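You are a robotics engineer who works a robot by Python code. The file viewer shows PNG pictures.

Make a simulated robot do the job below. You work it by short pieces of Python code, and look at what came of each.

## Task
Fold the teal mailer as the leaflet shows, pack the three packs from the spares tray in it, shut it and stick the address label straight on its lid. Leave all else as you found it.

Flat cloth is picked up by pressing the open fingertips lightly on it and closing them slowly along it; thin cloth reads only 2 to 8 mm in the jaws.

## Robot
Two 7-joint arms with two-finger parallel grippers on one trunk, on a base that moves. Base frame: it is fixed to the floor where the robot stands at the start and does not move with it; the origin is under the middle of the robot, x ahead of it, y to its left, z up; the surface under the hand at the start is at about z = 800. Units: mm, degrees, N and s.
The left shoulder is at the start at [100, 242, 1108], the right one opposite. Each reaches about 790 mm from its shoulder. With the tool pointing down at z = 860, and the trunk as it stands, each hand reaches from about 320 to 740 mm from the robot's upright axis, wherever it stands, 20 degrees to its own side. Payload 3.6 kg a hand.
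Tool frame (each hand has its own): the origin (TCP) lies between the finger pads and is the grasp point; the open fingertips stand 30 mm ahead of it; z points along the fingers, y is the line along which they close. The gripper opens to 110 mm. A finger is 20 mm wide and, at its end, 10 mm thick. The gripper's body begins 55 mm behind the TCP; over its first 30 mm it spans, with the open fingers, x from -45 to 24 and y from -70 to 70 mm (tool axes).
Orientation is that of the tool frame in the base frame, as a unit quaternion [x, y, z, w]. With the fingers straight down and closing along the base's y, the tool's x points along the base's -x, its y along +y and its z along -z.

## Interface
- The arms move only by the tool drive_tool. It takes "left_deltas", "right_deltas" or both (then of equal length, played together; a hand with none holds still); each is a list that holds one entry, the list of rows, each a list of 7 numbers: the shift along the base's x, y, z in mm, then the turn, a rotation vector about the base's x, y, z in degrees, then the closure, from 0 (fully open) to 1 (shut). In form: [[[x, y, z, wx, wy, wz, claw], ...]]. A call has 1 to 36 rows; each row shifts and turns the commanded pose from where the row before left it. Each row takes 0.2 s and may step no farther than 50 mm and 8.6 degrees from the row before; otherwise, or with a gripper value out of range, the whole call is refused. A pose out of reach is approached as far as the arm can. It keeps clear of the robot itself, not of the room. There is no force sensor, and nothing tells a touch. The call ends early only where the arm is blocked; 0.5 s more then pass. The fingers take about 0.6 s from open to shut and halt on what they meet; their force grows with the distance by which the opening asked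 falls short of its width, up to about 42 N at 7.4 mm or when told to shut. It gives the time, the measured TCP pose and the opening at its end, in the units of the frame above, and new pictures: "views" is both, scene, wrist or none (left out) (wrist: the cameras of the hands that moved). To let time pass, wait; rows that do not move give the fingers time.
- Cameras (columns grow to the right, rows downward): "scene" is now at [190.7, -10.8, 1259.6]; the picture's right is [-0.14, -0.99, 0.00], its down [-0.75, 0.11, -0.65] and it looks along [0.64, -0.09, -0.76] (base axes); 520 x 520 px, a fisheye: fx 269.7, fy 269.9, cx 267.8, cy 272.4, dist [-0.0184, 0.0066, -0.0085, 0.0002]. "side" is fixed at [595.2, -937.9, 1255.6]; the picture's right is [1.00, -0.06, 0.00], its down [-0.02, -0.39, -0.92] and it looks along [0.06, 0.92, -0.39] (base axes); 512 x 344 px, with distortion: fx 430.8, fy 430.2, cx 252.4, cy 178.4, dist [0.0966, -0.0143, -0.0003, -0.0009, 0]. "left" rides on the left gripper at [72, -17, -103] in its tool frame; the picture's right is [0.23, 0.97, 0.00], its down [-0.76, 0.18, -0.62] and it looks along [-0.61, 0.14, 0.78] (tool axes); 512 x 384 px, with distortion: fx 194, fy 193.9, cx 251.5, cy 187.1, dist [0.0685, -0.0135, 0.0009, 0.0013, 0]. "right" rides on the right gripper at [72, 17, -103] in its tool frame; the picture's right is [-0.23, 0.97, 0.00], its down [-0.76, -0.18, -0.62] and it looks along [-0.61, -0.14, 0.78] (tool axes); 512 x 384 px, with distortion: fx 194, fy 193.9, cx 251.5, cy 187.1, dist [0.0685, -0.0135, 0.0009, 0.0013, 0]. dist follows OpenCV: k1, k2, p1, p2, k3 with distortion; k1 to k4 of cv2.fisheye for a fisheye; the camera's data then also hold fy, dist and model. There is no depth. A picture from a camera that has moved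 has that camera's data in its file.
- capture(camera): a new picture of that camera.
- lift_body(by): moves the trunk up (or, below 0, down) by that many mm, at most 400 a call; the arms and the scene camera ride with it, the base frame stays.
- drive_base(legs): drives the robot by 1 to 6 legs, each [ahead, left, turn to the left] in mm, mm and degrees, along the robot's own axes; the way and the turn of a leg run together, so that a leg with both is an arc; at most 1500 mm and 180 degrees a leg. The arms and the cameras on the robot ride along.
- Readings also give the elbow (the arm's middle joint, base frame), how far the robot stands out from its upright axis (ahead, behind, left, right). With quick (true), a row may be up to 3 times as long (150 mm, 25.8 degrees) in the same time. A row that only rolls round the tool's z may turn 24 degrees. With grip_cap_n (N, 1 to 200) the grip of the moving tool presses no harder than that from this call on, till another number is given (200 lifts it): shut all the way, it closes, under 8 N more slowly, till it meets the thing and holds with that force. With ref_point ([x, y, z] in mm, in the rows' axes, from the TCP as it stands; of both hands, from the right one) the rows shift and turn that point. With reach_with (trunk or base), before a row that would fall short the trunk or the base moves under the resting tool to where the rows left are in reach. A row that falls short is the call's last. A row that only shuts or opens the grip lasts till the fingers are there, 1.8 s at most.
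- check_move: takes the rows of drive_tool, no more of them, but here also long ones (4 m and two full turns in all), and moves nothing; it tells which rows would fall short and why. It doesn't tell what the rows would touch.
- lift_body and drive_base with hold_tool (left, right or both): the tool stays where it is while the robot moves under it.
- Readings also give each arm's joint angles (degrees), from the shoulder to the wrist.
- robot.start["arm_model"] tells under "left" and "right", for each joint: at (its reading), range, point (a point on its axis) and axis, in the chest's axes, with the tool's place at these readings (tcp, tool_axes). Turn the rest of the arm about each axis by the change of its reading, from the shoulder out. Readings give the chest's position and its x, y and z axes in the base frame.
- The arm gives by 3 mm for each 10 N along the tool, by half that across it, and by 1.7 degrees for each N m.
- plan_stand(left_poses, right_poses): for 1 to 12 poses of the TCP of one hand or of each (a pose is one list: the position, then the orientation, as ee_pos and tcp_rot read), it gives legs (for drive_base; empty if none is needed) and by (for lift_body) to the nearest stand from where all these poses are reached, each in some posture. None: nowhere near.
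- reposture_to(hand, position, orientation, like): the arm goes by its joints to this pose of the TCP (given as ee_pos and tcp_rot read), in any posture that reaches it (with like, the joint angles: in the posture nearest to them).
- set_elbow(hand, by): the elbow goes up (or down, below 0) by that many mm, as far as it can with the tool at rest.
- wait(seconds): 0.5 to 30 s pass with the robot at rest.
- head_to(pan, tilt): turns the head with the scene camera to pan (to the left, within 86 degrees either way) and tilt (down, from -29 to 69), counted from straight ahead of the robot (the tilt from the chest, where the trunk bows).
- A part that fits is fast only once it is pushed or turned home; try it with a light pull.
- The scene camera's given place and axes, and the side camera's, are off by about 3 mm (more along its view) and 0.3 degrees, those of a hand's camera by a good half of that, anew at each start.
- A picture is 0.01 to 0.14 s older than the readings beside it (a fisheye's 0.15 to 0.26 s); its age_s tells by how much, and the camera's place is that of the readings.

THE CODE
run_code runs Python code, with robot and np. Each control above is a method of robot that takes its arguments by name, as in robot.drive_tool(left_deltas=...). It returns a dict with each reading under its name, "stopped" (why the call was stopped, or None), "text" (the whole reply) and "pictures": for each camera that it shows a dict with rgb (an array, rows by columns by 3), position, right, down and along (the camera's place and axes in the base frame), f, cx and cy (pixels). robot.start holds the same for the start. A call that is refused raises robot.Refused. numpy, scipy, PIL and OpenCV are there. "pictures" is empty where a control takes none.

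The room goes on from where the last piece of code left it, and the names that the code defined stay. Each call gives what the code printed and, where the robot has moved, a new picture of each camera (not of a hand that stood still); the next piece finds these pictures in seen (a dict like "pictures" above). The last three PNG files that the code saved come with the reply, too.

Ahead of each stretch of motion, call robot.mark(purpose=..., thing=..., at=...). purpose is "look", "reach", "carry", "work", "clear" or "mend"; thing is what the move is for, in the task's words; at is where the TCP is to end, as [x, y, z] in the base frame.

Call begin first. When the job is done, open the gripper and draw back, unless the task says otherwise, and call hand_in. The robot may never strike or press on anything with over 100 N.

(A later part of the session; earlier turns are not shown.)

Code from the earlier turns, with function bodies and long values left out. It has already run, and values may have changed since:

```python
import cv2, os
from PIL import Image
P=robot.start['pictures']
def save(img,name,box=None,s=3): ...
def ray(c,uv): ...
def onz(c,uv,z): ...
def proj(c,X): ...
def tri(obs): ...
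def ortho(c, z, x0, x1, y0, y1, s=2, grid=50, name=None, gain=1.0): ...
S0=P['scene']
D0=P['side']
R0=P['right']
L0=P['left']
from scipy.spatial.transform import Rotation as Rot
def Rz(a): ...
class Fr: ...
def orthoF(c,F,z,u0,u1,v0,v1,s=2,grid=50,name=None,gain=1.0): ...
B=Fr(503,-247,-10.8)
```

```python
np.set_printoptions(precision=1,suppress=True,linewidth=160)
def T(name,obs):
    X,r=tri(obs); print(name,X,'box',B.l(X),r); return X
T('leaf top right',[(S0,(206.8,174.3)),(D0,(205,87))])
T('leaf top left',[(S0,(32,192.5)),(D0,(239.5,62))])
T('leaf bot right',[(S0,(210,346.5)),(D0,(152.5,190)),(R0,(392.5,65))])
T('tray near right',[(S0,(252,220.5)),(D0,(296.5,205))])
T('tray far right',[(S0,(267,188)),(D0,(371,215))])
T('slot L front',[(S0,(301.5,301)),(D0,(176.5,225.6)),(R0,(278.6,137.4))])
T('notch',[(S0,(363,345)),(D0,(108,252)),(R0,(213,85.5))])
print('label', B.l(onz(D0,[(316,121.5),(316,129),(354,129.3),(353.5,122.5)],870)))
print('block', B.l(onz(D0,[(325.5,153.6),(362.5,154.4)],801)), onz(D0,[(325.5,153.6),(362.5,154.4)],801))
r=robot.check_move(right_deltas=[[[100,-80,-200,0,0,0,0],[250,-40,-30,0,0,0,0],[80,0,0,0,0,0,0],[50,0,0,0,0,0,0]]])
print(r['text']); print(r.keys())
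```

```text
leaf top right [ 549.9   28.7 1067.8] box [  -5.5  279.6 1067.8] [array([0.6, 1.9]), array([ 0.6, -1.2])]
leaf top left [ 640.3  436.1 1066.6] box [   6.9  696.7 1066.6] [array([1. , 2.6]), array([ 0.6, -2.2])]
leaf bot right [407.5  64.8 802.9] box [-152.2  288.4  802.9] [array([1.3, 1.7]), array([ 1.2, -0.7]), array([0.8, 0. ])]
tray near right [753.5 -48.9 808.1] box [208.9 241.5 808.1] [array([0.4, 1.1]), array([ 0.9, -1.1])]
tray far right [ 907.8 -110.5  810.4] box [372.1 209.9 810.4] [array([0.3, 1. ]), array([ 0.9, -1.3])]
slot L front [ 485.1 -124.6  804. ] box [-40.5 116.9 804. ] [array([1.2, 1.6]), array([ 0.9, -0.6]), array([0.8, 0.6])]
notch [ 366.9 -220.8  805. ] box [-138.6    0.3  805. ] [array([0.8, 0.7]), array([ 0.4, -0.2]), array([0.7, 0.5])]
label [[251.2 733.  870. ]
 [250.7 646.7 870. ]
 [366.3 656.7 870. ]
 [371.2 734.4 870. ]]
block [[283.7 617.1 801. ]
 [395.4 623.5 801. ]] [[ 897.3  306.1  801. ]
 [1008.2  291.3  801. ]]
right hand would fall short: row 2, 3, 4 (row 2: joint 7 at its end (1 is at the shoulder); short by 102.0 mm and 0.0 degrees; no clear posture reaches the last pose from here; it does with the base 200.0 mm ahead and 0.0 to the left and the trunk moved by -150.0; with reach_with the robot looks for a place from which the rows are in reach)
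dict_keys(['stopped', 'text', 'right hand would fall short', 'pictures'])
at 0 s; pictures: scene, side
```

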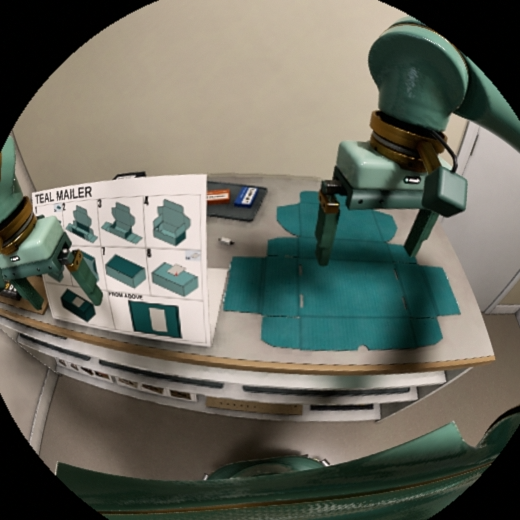

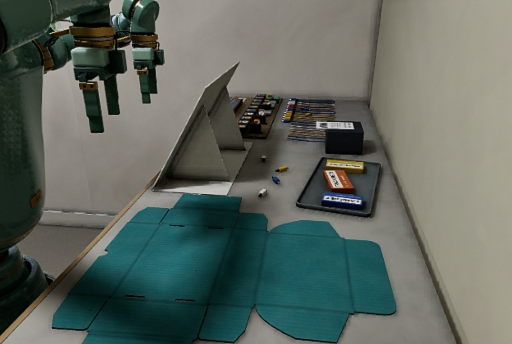

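```python
from scipy.optimize import least_squares
AM=robot.start['arm_model']
ST=dict(robot.start)
def chest(st=None):
    st=st or ST
    return np.array(st['chest position']),np.array(st['chest axes']).T
def fk(h,q,ch=None):
    m=AM[h];R=np.eye(3);p=np.zeros(3);pts=[];axs=[]
    for i in range(7):
        a=np.array(m['axis'][i]);a=a/np.linalg.norm(a);c=np.array(m['point'][i])
        pts.append(R@c+p);axs.append(R@a)
        Ri=Rot.from_rotvec(a*np.radians(q[i]-m['at'][i])).as_matrix()
        p=p+R@(c-Ri@c);R=R@Ri
    t=R@np.array(m['tcp'])+p;Rt=R@np.array(m['tool_axes']).T
    o,C=ch or chest()
    return C@t+o,C@Rt,np.array(pts)@C.T+o,np.array(axs)@C.T
def ik(h,p,R,q0,ch=None,w=0.02,margin=3):
    rg=np.array(AM[h]['range']);q0=np.clip(np.array(q0,float),rg[:,0]+margin+.01,rg[:,1]-margin-.01)
    def f(q):
        t,Rt,_,_=fk(h,q,ch)
        return np.r_[t-p,np.degrees(Rot.from_matrix(Rt@R.T).as_rotvec())*3,w*(q-q0)]
    s=least_squares(f,q0,bounds=(rg[:,0]+margin,rg[:,1]-margin),max_nfev=60)
    return s.x,np.linalg.norm(s.fun[:6])
for h in('left','right'):
    t,R,pts,ax=fk(h,ST[h+'_joint angles']);print(h,t);print(pts);print(np.round(ax,2)*10)
RD=np.array([[-1,0,0],[0,1,0],[0,0,-1.]])
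for h,s in(('left',1),('right',-1)):
  for yaw in(-90,-45,0,45,90,180):
    q=ST[h+'_joint angles'];out=[]
    for X in([430,s*100,900],[430,s*60,835],[500,s*60,835],[580,s*60,835],[660,s*60,835],[720,s*60,835]):
        for fr in ([.33,.66,1] if not out else [1]):
            q,e=ik(h,np.array(X),Rz(yaw*fr)@RD,q)
        out.append((X,np.round(q),round(e,1)))
    print(h,yaw)
    for o in out[1::2]:print('   ',o)
```

```text
left [ 389.5  250.5 1024. ]
[[  99.2  173.8 1107.2]
 [  99.2  241.9 1107.2]
 [ 142.7  324.3 1114.7]
 [ 268.2  503.3 1142.7]
 [ 324.4  430.1 1171.2]
 [ 389.4  250.4 1214. ]
 [ 389.4  250.4 1159. ]]
[[  0.  -10.    0. ]
 [ -1.7   0.    9.9]
 [ -4.7  -8.8  -0.8]
 [  3.5  -1.   -9.3]
 [ -3.3   9.2  -2.2]
 [ -7.8   3.8   5. ]
 [  0.   -0.   10. ]]
right [ 379.  -158.2 1069.3]
[[  99.2 -173.5 1107.2]
 [  99.2 -241.6 1107.2]
 [ 159.7 -306.7 1136.4]
 [ 318.4 -437.8 1214.9]
 [ 355.  -351.4 1238.2]
 [ 378.7 -158.2 1259.3]
 [ 378.8 -158.2 1204.3]]
[[  0.  -10.    0. ]
 [  4.4   0.   -9. ]
 [  6.5  -7.    3.1]
 [ -4.7  -0.4   8.8]
 [  1.2   9.9   1.1]
 [ -5.9   6.3  -5. ]
 [  0.   -0.  -10. ]]
left -90
    ([430, 60, 835], array([  69.,   21.,  -68.,  111.,  115., -139.,   43.]), np.float64(0.0))
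    ([580, 60, 835], array([  74.,    8.,  -56.,   72.,  101., -133.,    8.]), np.float64(0.0))
    ([720, 60, 835], array([ 92., -12., -57.,  11.,  80., -93., -41.]), np.float64(33.6))
left -45
    ([430, 60, 835], array([  77.,   24.,  -77.,  112.,  112., -125.,   82.]), np.float64(0.0))
    ([580, 60, 835], array([  80.,   11.,  -68.,   72.,  105., -121.,   51.]), np.float64(0.0))
    ([720, 60, 835], array([ 93., -11., -70.,  11.,  93., -91.,   4.]), np.float64(33.5))
left 0
    ([430, 60, 835], array([  85.,   25.,  -85.,  112.,  111., -114.,  123.]), np.float64(0.0))
    ([580, 60, 835], array([  86.,   13.,  -77.,   72.,  109., -113.,   94.]), np.float64(0.0))
    ([720, 60, 835], array([ 94., -11., -78.,  11., 100., -90.,  49.]), np.float64(33.5))
left 45
    ([430, 60, 835], array([  91.,   25.,  -92.,  111.,  111., -106.,  166.]), np.float64(0.0))
    ([580, 60, 835], array([  90.,   14.,  -85.,   72.,  112., -106.,  136.]), np.float64(0.0))
    ([720, 60, 835], array([ 94., -11., -82.,  11., 105., -90.,  94.]), np.float64(33.5))
left 90
    ([430, 60, 835], array([ 135.,    1., -144.,  109.,  137.,  -41.,  169.]), np.float64(13.3))
    ([580, 60, 835], array([ 121.,    1., -140.,   72.,  147.,  -62.,  155.]), np.float64(0.0))
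    ([720, 60, 835], array([  98.,  -12., -130.,   11.,  151.,  -84.,  135.]), np.float64(33.6))
left 180
    ([430, 60, 835], array([ 118.,   29., -144.,  119.,  161.,    8.,  169.]), np.float64(138.7))
    ([580, 60, 835], array([ 119.,   21., -144.,   92.,  161.,   -9.,  169.]), np.float64(134.6))
    ([720, 60, 835], array([  91.,   -6., -120.,    5.,  161.,  -67.,  169.]), np.float64(129.7))
right -90
    ([430, -60, 835], array([  88.,   25.,  -89.,  112., -140.,  110.,  -39.]), np.float64(0.0))
    ([580, -60, 835], array([  92.,   14.,  -88.,   72., -133.,  104.,  -65.]), np.float64(0.0))
    ([720, -60, 835], array([  95.,  -11.,  -88.,   11., -122.,   89.,  -94.]), np.float64(33.4))
right -45
    ([430, -60, 835], array([  94.,   25.,  -95.,  112., -133.,  102.,  -79.]), np.float64(0.0))
    ([580, -60, 835], array([  96.,   14.,  -94.,   72., -125.,   99., -107.]), np.float64(0.0))
    ([720, -60, 835], array([  95.,  -11.,  -94.,   11., -116.,   88., -139.]), np.float64(33.4))
right 0
    ([430, -60, 835], array([  99.,   24., -101.,  112., -127.,   96., -120.]), np.float64(0.0))
    ([580, -60, 835], array([  99.,   13., -100.,   72., -119.,   94., -150.]), np.float64(0.0))
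    ([720, -60, 835], array([ 101.,   -6., -120.,   26.,  -90.,   79., -169.]), np.float64(38.4))
right 45
    ([430, -60, 835], array([ 103.,   23., -105.,  112., -123.,   90., -163.]), np.float64(0.0))
    ([580, -60, 835], array([ 119.,    7., -132.,   84.,  -90.,   59., -169.]), np.float64(30.5))
    ([720, -60, 835], array([ 113.,    0., -136.,   60.,  -90.,   51., -169.]), np.float64(84.4))
right 90
    ([430, -60, 835], array([ 137.,   -0., -144.,  120.,  -98.,   34., -169.]), np.float64(29.2))
    ([580, -60, 835], array([ 128.,    5., -144.,  100., -111.,   36., -169.]), np.float64(78.2))
    ([720, -60, 835], array([ 117.,    4., -144.,   76., -117.,   28., -169.]), np.float64(123.7))
right 180
    ([430, -60, 835], array([ 159.,  -20., -144.,  135., -154.,   17., -169.]), np.float64(106.6))
    ([580, -60, 835], array([  96.,  -14., -144.,    5., -161., -124., -120.]), np.float64(76.2))
    ([720, -60, 835], array([  97.,   -6., -144.,    5., -161.,  -94., -148.]), np.float64(93.1))
at 0 s; pictures: none, as the robot has not moved
```

```python
from scipy.spatial.transform import Slerp
from scipy.ndimage import gaussian_filter1d
def Rv(ax,a):
    ax=np.array(ax,float);return Rot.from_rotvec(ax/np.linalg.norm(ax)*np.radians(a)).as_matrix()
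def Rx(a): return Rv([1,0,0],a)
def Ry(a): return Rv([0,1,0],a)
def ang(Ra,Rb): return np.degrees(Rot.from_matrix(Ra@Rb.T).magnitude())
def meas(h): return np.array(ST[h+'_ee_pos'],float),Rot.from_quat(ST[h+'_tcp_rot']).as_matrix()
CMD={h:[*meas(h),110.] for h in('left','right')}
def upd(r):
    for k,v in r.items():
        if k not in('pictures','text'): ST[k]=v
def resync(hs=('left','right')):
    for h in hs: CMD[h][0],CMD[h][1]=meas(h)
def path(h,wps,v=40,w=7.5,smooth=0.6,n=None,start=None):
    """wps: (p,R,gap[,v]) ; returns per-row poses, corners rounded"""
    cur=list(start or CMD[h]);K=[cur];t=[0.]
    for wp in wps:
        p=np.array(wp[0] if wp[0] is not None else cur[0],float);R=wp[1] if wp[1] is not None else cur[1];g=wp[2] if wp[2] is not None else cur[2]
        vv=wp[3] if len(wp)>3 else v
        t.append(t[-1]+max(np.linalg.norm(p-cur[0])/vv,ang(R,cur[1])/w,abs(g-cur[2])/40,0.05))
        cur=[p,R,g];K.append(cur)
    t=np.array(t);pad=2*smooth
    N=n or int(np.ceil(t[-1]+2*pad*0.6))
    tt=np.linspace(-4*smooth-1,t[-1]+4*smooth+1,2000);dt=tt[1]-tt[0];tc=np.clip(tt,0,t[-1])
    Pp=np.stack([np.interp(tc,t,[k[0][i] for k in K]) for i in range(3)],1)
    G=np.interp(tc,t,[k[2] for k in K])
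    Q=Slerp(t,Rot.from_matrix([k[1] for k in K]))(tc).as_quat()
    for i in range(1,len(Q)):
        if Q[i]@Q[i-1]<0:Q[i]*=-1
    if smooth>0:
        Pp,Q=[gaussian_filter1d(a,smooth/dt,axis=0,mode='nearest') for a in(Pp,Q)]
    out=[]
    for s in np.linspace(-pad*0.6,t[-1]+pad*0.6,N+1)[1:]:
        i=int(np.argmin(abs(tt-s)));out.append([Pp[i],Rot.from_quat(Q[i]).as_matrix(),G[i]])
    out[-1]=list(K[-1]);return out
def rows(h,poses,start=None):
    c=start or CMD[h];o=[]
    for p,R,g in poses:
        o.append([*(np.array(p)-c[0]),*np.degrees(Rot.from_matrix(R@c[1].T).as_rotvec()),float(np.clip(1-g/110,0,1))]);c=[np.array(p),R,g]
    return [[float(x) for x in r] for r in o]
def padto(h,ps,n):
    ps=list(ps or []);last=ps[-1] if ps else CMD[h]
    return ps+[last]*(n-len(ps))
def chk(left=None,right=None):
    n=max(len(left or []),len(right or []));kw={}
    for h,ps in(('left',left),('right',right)):
        if ps:
            ps=padto(h,ps,n)
            if n>36: ps=[ps[i] for i in np.linspace(0,n-1,36).round().astype(int)]
            kw[h+'_deltas']=[rows(h,ps)]
    print('check:',robot.check_move(**kw)['text'])
def status(F=None):
    F=F or B
    for h in('left','right'):
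        p,R=meas(h)
        print(h,'tcp(F)',F.l(p),'meas-cmd(F)',(p-CMD[h][0])@F.R,'rot err',np.degrees(Rot.from_matrix(R@CMD[h][1].T).as_rotvec())@F.R,'gap',ST[h+'_finger_gap'],'q',np.round(ST[h+'_joint angles']).astype(int),'elb',F.l(ST[h+'_elbow']).round())
    print('t',ST['clock'],'base',ST['robot x, y, heading'],'chest',ST['chest position'],'stopped',ST['stopped'])
def run(left=None,right=None,quiet=False,**kw):
    n=max(len(left or []),len(right or []))
    PS={h:padto(h,ps,n) for h,ps in(('left',left),('right',right)) if ps}
    for i in range(0,n,36):
        a={h+'_deltas':[rows(h,ps[i:i+36])] for h,ps in PS.items()}
        r=robot.drive_tool(**a,**kw);upd(r)
        for h,ps in PS.items(): CMD[h]=list(ps[i:i+36][-1]);CMD[h][0]=np.array(CMD[h][0],float)
        if r['stopped'] or 'short' in r['text']:
            print('!!',r['text']);status();raise RuntimeError('stopped')
    if not quiet: status()
    return r
def both(lw,rw,**kw):
    a=path('left',lw,**kw);b=path('right',rw,**kw);n=max(len(a),len(b))
    return path('left',lw,n=n,**kw),path('right',rw,n=n,**kw)
l,r_=both([([400,100,1030],Rz(-90)@RD,55)],[([390,-200,1050],Rz(-90)@RD,110)])
print(len(l));chk(l,r_)
robot.mark(purpose='reach',thing='teal mailer',at=[400,100,1030])
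res=run(l,r_);print(res['text'])
```

```text
14
check: every row is in reach
left tcp(F) [-167.1  320.5 1029.2] meas-cmd(F) [-0.9 -1.1 -0.8] rot err [ 0.1  0.1 -0. ] gap 55.1 q [ 108   30  -72  120  153 -133   51] elb [-236.  587. 1139.]
right tcp(F) [-120.3   24.8 1050.4] meas-cmd(F) [-0.5 -0.2  0.4] rot err [ 0.2  0.1 -0. ] gap 110.0 q [ 122   52  -83  127 -110  124  -56] elb [-158. -258. 1182.]
t 3.6 base [-0.2, -3.0, 0.1] chest [80.6, -0.1, 1111.4] stopped None
clock: 3.6
left_ee_pos: [398.9, 99.1, 1029.2]
left_tcp_rot: [0.707, 0.707, 0.0, -0.001]
left_finger_gap: 55.1
left_joint angles: [107.9, 30.5, -72.5, 120.3, 152.9, -132.7, 51.1]
left_elbow: [381.4, 373.9, 1139.0]
right_ee_pos: [389.5, -200.1, 1050.4]
right_tcp_rot: [0.707, 0.707, 0.001, -0.002]
right_finger_gap: 110.0
right_joint angles: [122.0, 52.2, -83.3, 127.1, -110.4, 123.9, -55.6]
right_elbow: [299.3, -470.9, 1182.0]
left joints allow a turn about the tool's z of: [240.0, -190.0]
right joints allow a turn about the tool's z of: [250.0, -120.0]
trunk travel left (down, up): [-225.0, 538.0]
robot x, y, heading: [-0.2, -3.0, 0.1]
stands out: [462.0, 282.0, 443.0, 536.0]
chest position: [80.6, -0.1, 1111.4]
chest axes: [[0.9745, 0.0, -0.2244], [0.0, 1.0, 0.0001], [0.2244, -0.0001, 0.9745]]
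head pan, tilt: [-8.0, 49.5]
at 4 s; pictures: scene, right, left, side
```

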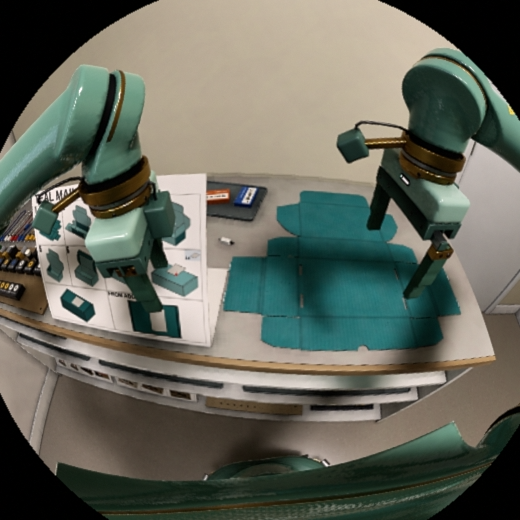

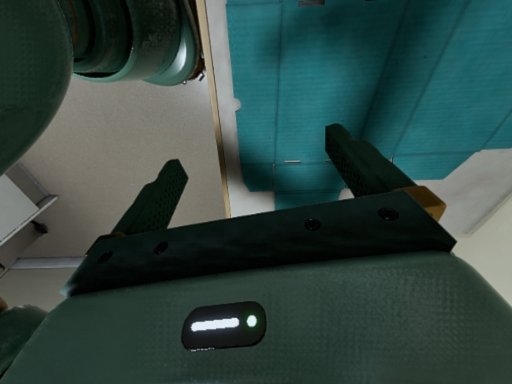

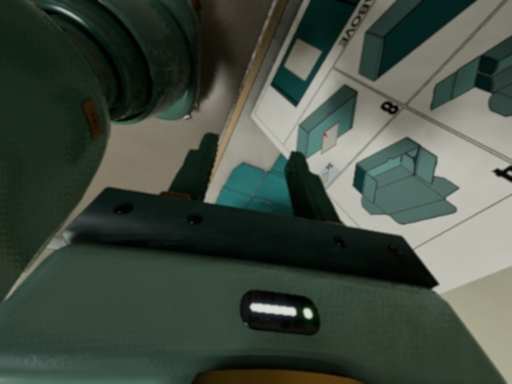

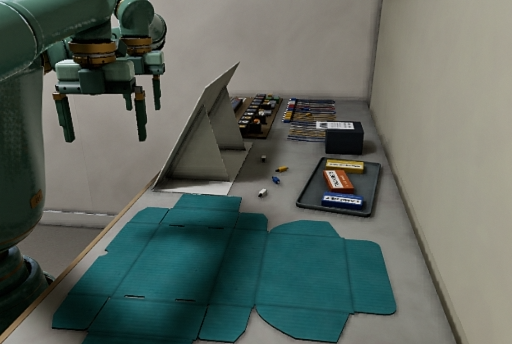

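```python
def plane_view(c,o,e1,e2,w,h,s=3,gain=1.):
    a,b=np.meshgrid(np.arange(0,w,1/s),np.arange(0,h,1/s))
    X=o+a.reshape(-1,1)*e1+b.reshape(-1,1)*e2
    uv=np.nan_to_num(proj(c,X),nan=-10).astype(np.float32)
    im=cv2.remap(c['rgb'],uv[:,0].reshape(a.shape),uv[:,1].reshape(a.shape),cv2.INTER_CUBIC)
    return np.clip(im*gain,0,255).astype(np.uint8)
TL=np.array([640.3,436.1,1066.6]);TR=np.array([549.9,28.7,1067.8]);BR=np.array([407.5,64.8,802.9])
e1=(TR-TL)/np.linalg.norm(TR-TL);e2=(BR-TR)/np.linalg.norm(BR-TR)
Image.fromarray(plane_view(seen['scene'],TL,e1,e2,420,305)).save('a.png')
Image.fromarray(plane_view(seen['left'],TL,e1,e2,420,305,gain=1.3)).save('b.png')
S1=seen['scene'];R1=seen['right'];L1=seen['left']
orthoF(R1,B,803,-200,400,-320,150,2,name='c.png',gain=1.5);
```

```text
at 4 s; pictures: a.png, b.png, c.png
```

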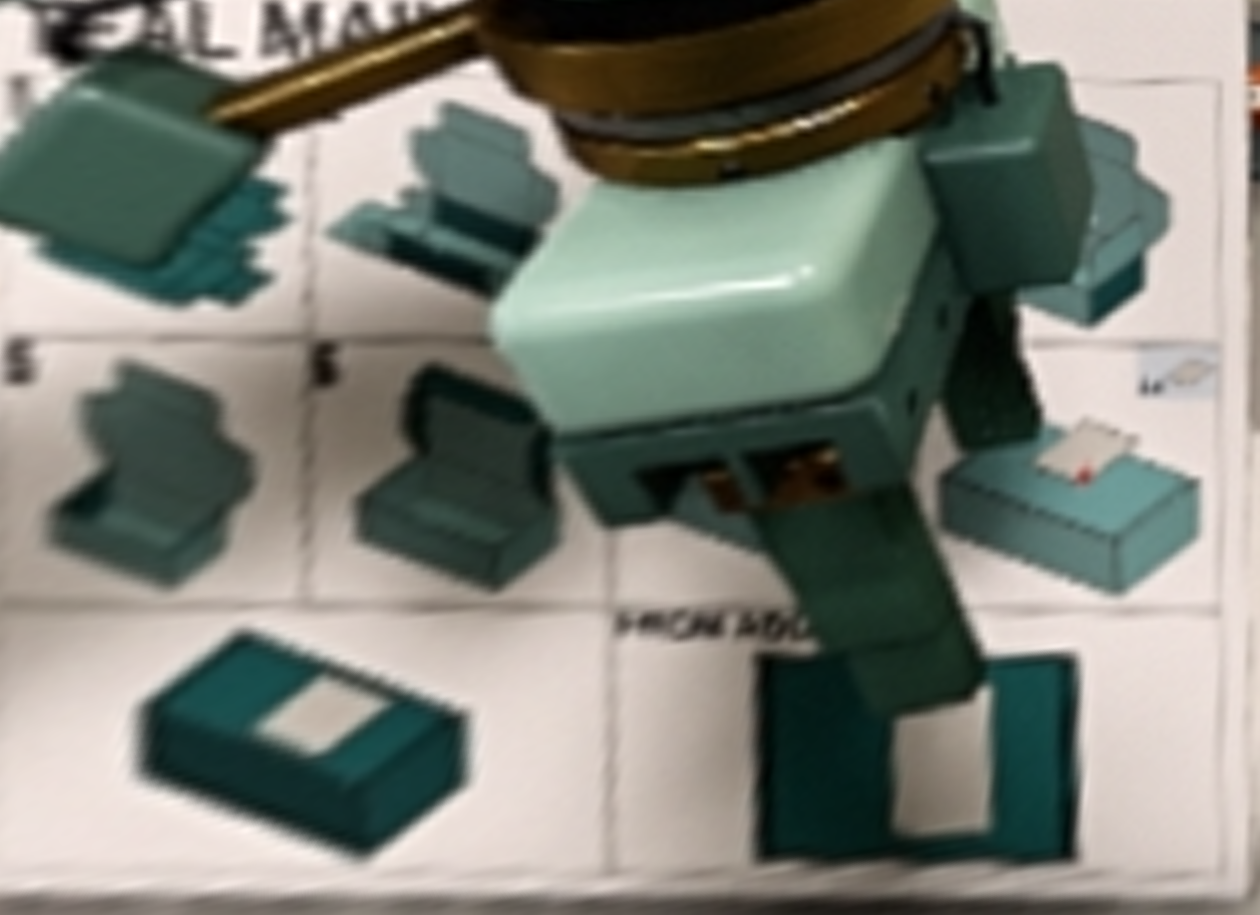

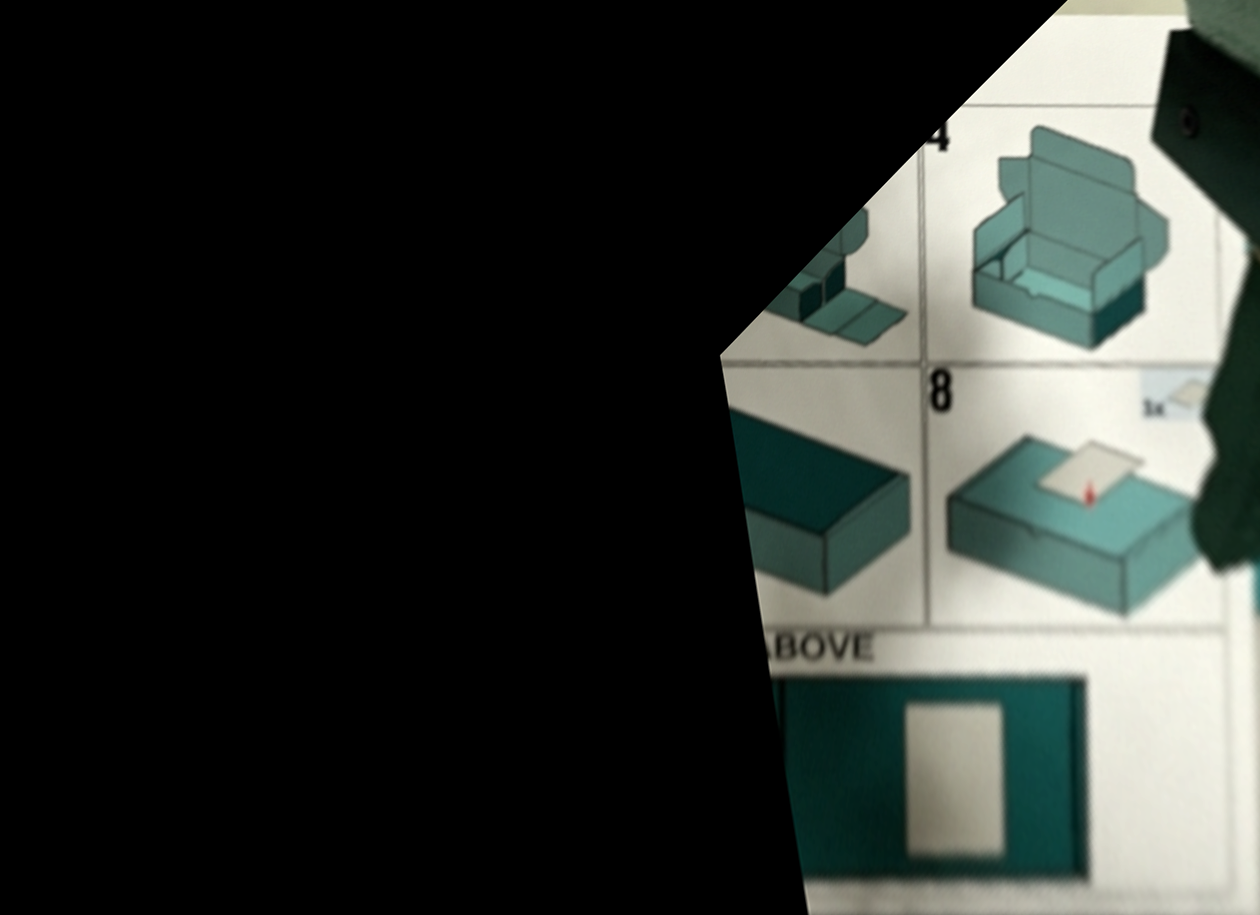

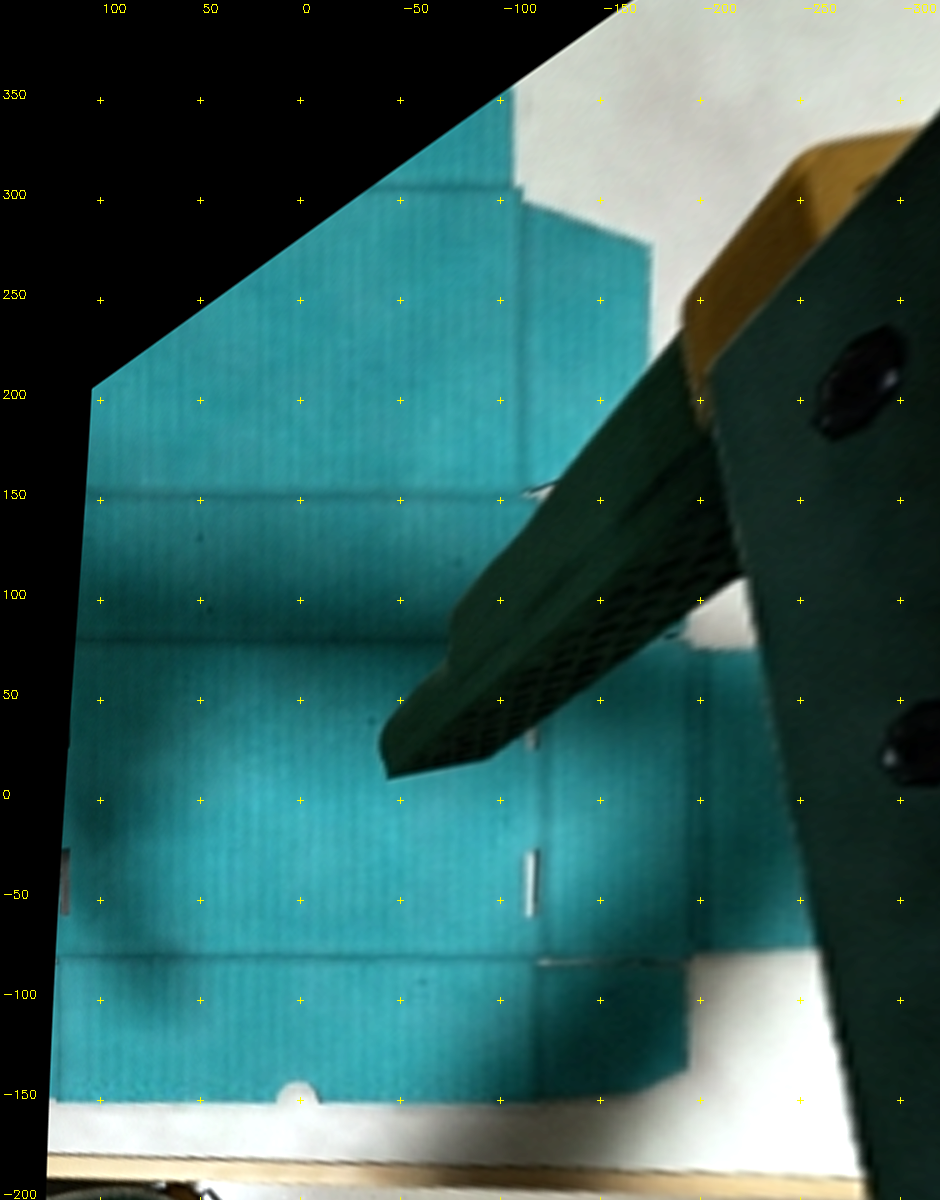

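```python
def leg_to(x,y,a):
    x0,y0,a0=ST['robot x, y, heading'];ph=a-a0
    d=Rz(-a0-ph/2)@np.array([x-x0,y-y0,0.]);d/=np.sinc(ph/360)
    return [float(d[0]),float(d[1]),float(ph)]
tg=B.w([-541,-75,0]);lg=leg_to(tg[0],tg[1],-10.8);print(lg)
robot.mark(purpose='reach',thing='teal mailer',at=B.w([-141,25,950]).tolist())
r=robot.drive_base(legs=[lg]);upd(r);print(r['text'])
r=robot.lift_body(by=-70);upd(r);print(r['text']);resync();status()
```

```text
[-21.9524075358636, -219.62836731034164, -10.9]
clock: 5.5
left_ee_pos: [369.0, -187.3, 1029.9]
left_tcp_rot: [0.771, 0.637, 0.0, 0.0]
left_finger_gap: 55.1
left_joint angles: [107.9, 30.6, -72.5, 120.3, 152.9, -132.8, 51.1]
left_elbow: [403.1, 83.5, 1141.5]
right_ee_pos: [302.6, -480.7, 1048.6]
right_tcp_rot: [0.771, 0.637, 0.0, -0.001]
right_finger_gap: 110.0
right_joint angles: [122.0, 52.2, -83.3, 127.2, -110.4, 123.9, -55.7]
right_elbow: [165.0, -729.7, 1178.6]
trunk travel left (down, up): [-224.0, 539.0]
robot x, y, heading: [-42.5, -212.4, -11.0]
stands out: [462.0, 302.0, 445.0, 534.0]
chest position: [38.0, -224.7, 1111.2]
chest axes: [[0.9565, -0.186, -0.2247], [0.1906, 0.9817, -0.0014], [0.2209, -0.0415, 0.9744]]
head pan, tilt: [-8.0, 49.5]
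clock: 7.0
left_ee_pos: [367.7, -189.2, 961.7]
left_tcp_rot: [0.771, 0.637, 0.001, 0.0]
left_finger_gap: 55.1
left_joint angles: [133.8, 33.2, -92.4, 125.9, 147.6, -105.4, 35.0]
left_elbow: [407.5, 96.6, 1152.8]
right_ee_pos: [302.5, -481.8, 981.6]
right_tcp_rot: [0.771, 0.637, 0.002, -0.001]
right_finger_gap: 110.0
right_joint angles: [124.2, 53.4, -77.0, 132.8, -109.9, 127.0, -52.0]
right_elbow: [188.6, -740.3, 1099.6]
trunk travel left (down, up): [-154.0, 609.0]
robot x, y, heading: [-42.3, -212.1, -11.0]
stands out: [464.0, 302.0, 448.0, 542.0]
chest position: [67.6, -232.8, 1041.1]
chest axes: [[0.9339, -0.1813, -0.3082], [0.1906, 0.9817, 0.0001], [0.3025, -0.0588, 0.9513]]
head pan, tilt: [-8.0, 49.5]
left tcp(F) [-143.7   31.4  961.7] meas-cmd(F) [0. 0. 0.] rot err [0. 0. 0.] gap 55.1 q [ 134   33  -92  126  148 -105   35] elb [-158.  320. 1153.]
right tcp(F) [-153.  -268.2  981.6] meas-cmd(F) [0. 0. 0.] rot err [0. 0. 0.] gap 110.0 q [ 124   53  -77  133 -110  127  -52] elb [-216. -543. 1100.]
t 7.0 base [-42.3, -212.1, -11.0] chest [67.6, -232.8, 1041.1] stopped None
at 7 s; pictures: scene, right, left, side
```

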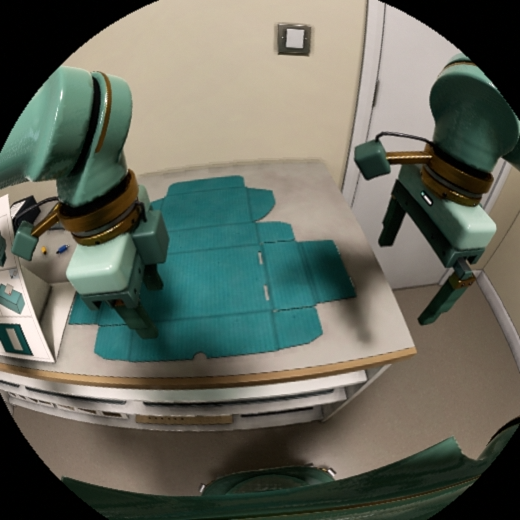

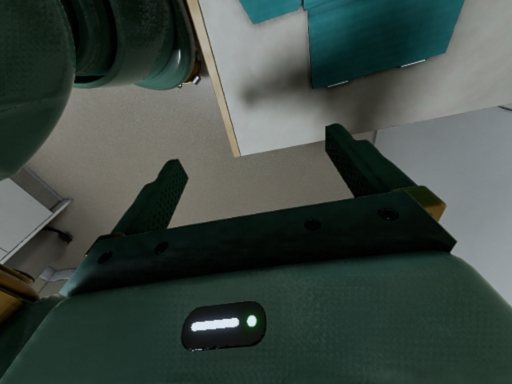

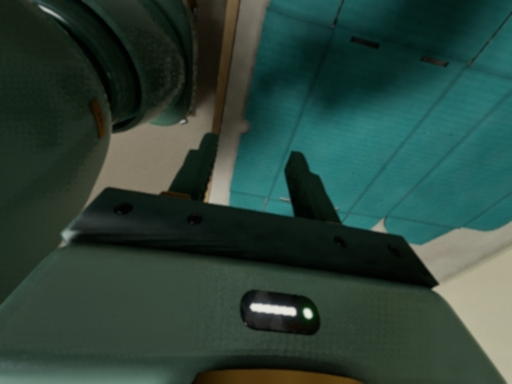

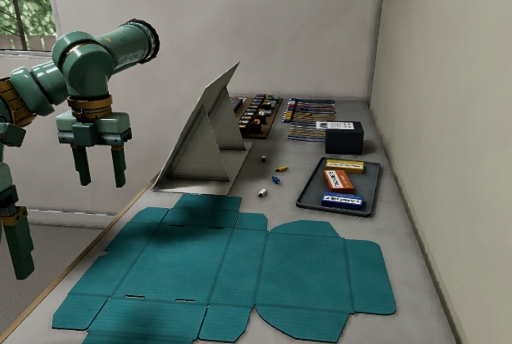

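```python
S2,R2,L2=seen['scene'],seen['right'],seen['left']
save(R2['rgb'],'a.png',(290,0,480,110),6)
orthoF(L2,B,803,-200,400,-200,200,2,name='b.png',gain=1.5)
orthoF(R2,B,803,-200,200,-370,-120,2.5,name='c.png',gain=1.5);
```

```text
at 7 s; pictures: a.png, b.png, c.png
```

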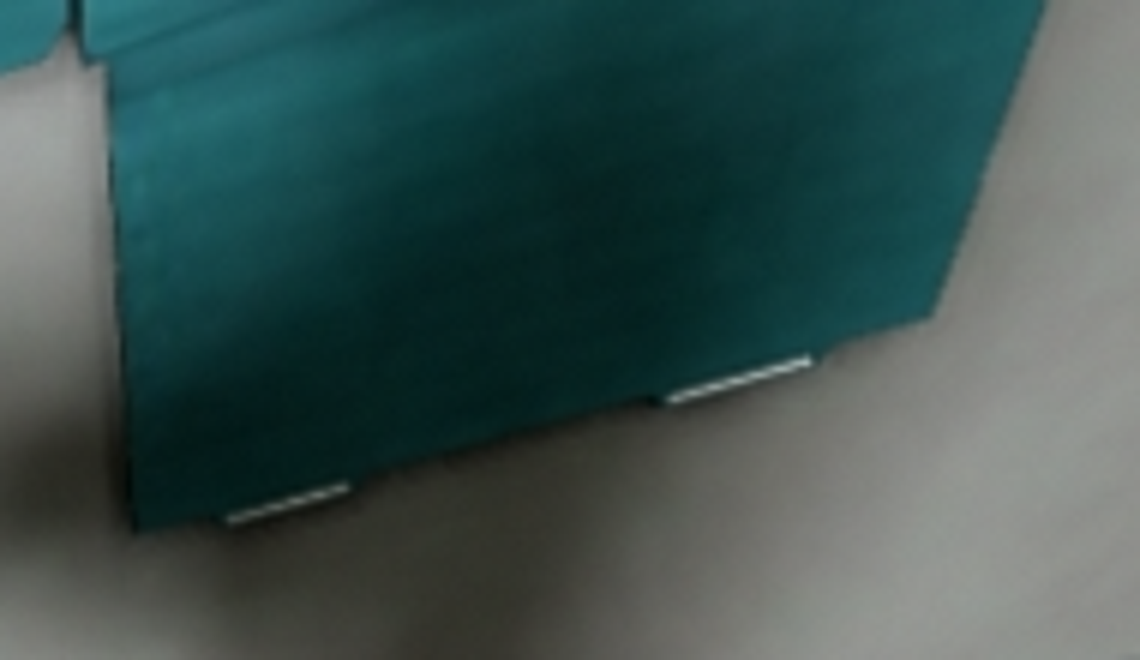

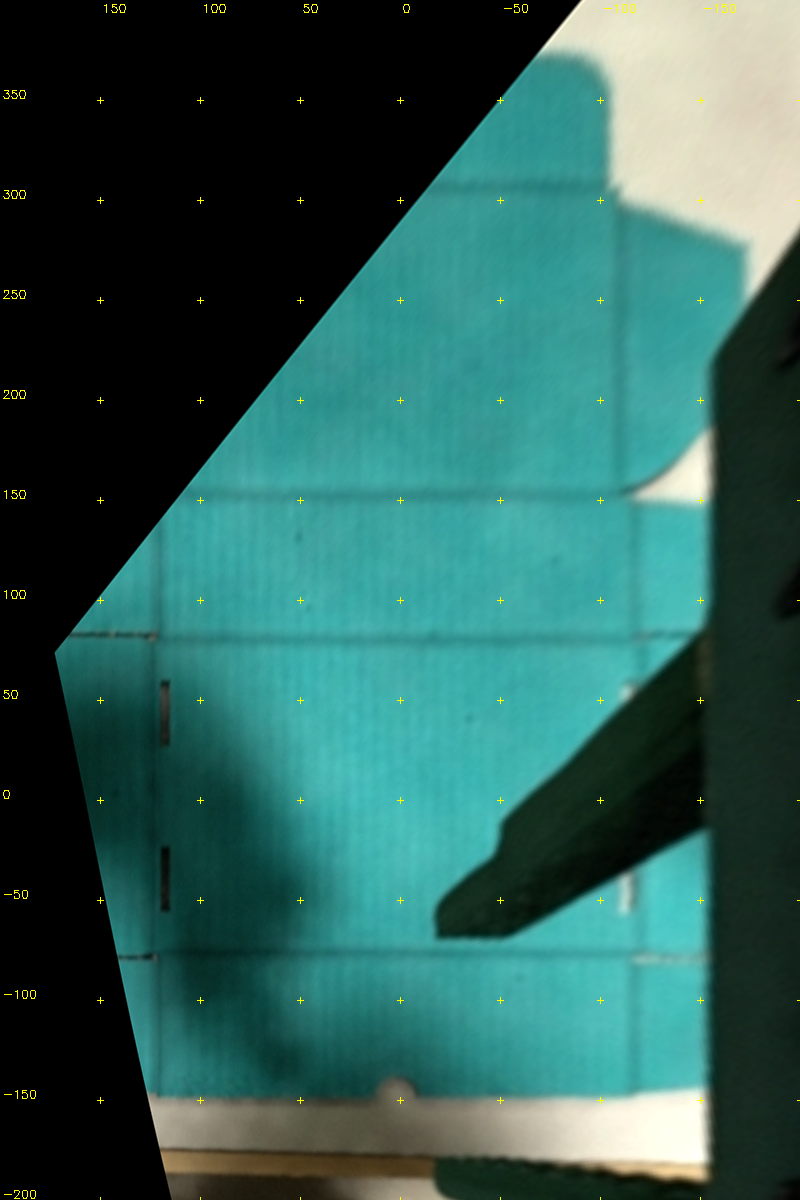

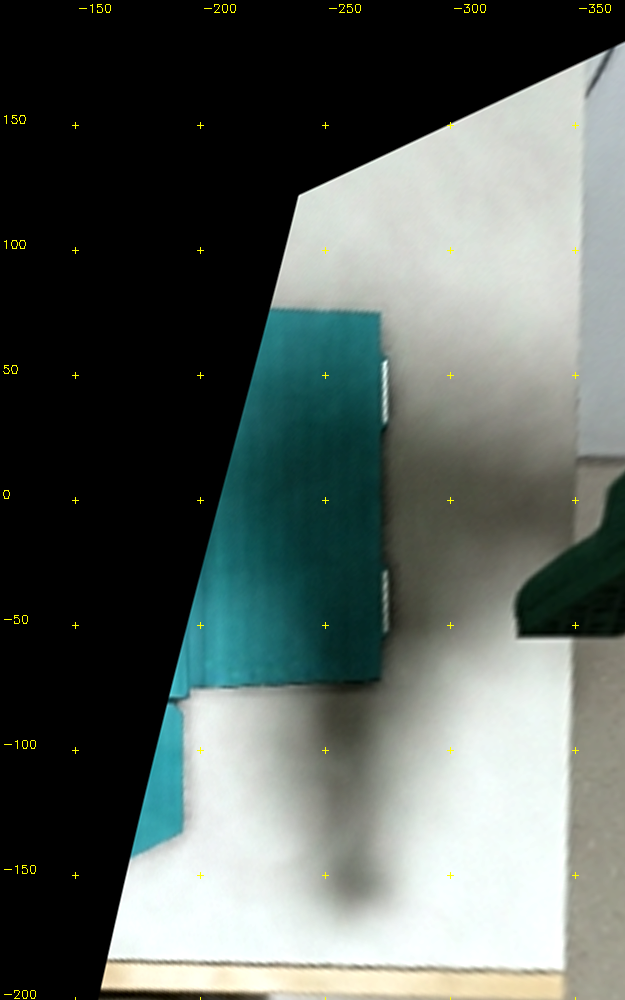

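```python
def Y(yaw,F=None): return (F or B).R@Rz(yaw)@RD
lw=[(B.w([-110,60,930]),Y(-90),110)]
rw=[(B.w([20,-105,880]),Y(-90),50),(B.w([35,-95,845]),None,None),(B.w([35,-95,836]),None,None,8)]
l,r_=both(lw,rw);chk(l,r_)
robot.mark(purpose='reach',thing='teal mailer',at=B.w([35,-95,830]).tolist())
run(l,r_)
run(right=path('right',[(B.w([35,-95,830]),None,None)],v=3,smooth=0));
```

```text
check: every row is in reach
left tcp(F) [-108.8   59.   928.4] meas-cmd(F) [ 1.2 -1.  -1.6] rot err [ 0.2  0.  -0.2] gap 108.2 q [ 128   38  -94  124  141 -107   29] elb [-163.  342. 1120.]
right tcp(F) [ 33.6 -95.4 834.1] meas-cmd(F) [-1.4 -0.4 -1.9] rot err [-0.2  0.1 -0.2] gap 50.0 q [ 108   13  -92   81 -124  107  -56] elb [-100. -351. 1036.]
t 10.3 base [-42.4, -212.1, -11.0] chest [67.3, -232.5, 1041.0] stopped None
left tcp(F) [-111.2   59.2  929.2] meas-cmd(F) [-1.2 -0.8 -0.8] rot err [ 0.2 -0.1 -0.2] gap 108.2 q [ 128   38  -94  124  141 -107   29] elb [-163.  342. 1120.]
right tcp(F) [ 34.2 -96.1 833.3] meas-cmd(F) [-0.8 -1.1  3.3] rot err [-0.2 -0.  -0.2] gap 50.0 q [ 108   13  -92   81 -124  107  -56] elb [-101. -349. 1033.]
t 11.0 base [-42.3, -212.1, -11.0] chest [66.7, -232.5, 1041.5] stopped None
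at 11 s; pictures: scene, right, left, side
```

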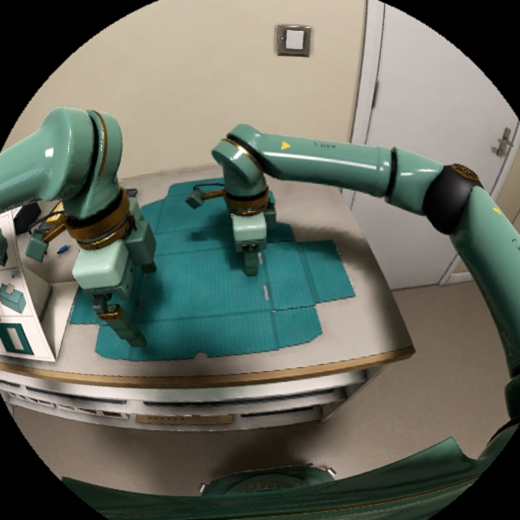

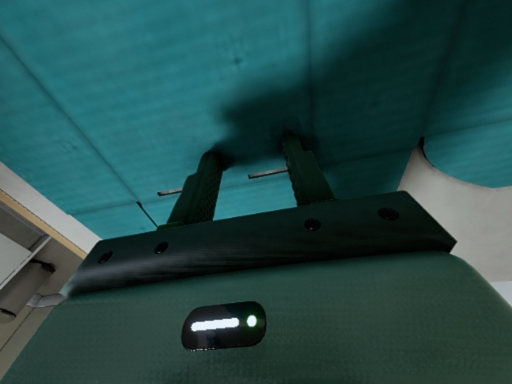

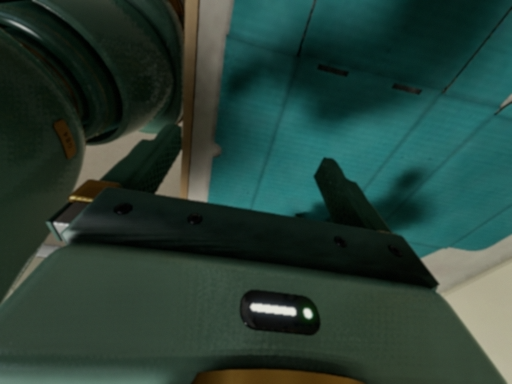

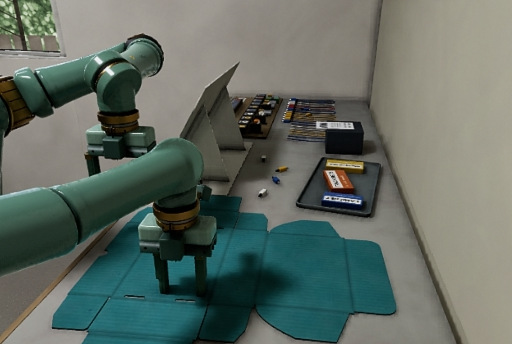

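```python
def tcp_from(pt,R,loc): return np.array(pt,float)-R@np.array(loc,float)
lw=[(B.w([-104,-30,870]),Y(-90),110)]
rw=[(B.w([35,-195,830.5]),None,None)]
l,r_=both(lw,rw,v=18);chk(l,r_)
robot.mark(purpose='work',thing='teal mailer',at=B.w([35,-195,831]).tolist())
run(l,r_)
cl=robot.capture(camera='left')['pictures']['left']
B1=Fr(*B.w([0,-100,0])[:2],-10.8)
orthoF(cl,B1,803,-200,200,-200,200,2.5,name='a.png',gain=1.5)
orthoF(robot.capture(camera='side')['pictures']['side'],B1,803,-200,400,-200,320,2,name='b.png',gain=1.5);
```

```text
check: every row is in reach
left tcp(F) [-105.2  -29.   869.6] meas-cmd(F) [-1.2  1.  -0.4] rot err [ 0.2  0.  -0.2] gap 108.2 q [ 119   21  -97  116  129 -100   34] elb [-116.  257. 1091.]
right tcp(F) [  34.  -191.6  832.2] meas-cmd(F) [-1.   3.4  1.7] rot err [ 0.2  0.  -0.1] gap 49.4 q [ 108   29  -92   91 -124  107  -61] elb [-125. -435. 1033.]
t 13.1 base [-42.4, -212.1, -11.0] chest [66.6, -232.0, 1042.0] stopped None
at 13 s; pictures: scene, right, left, side, a.png, b.png
```

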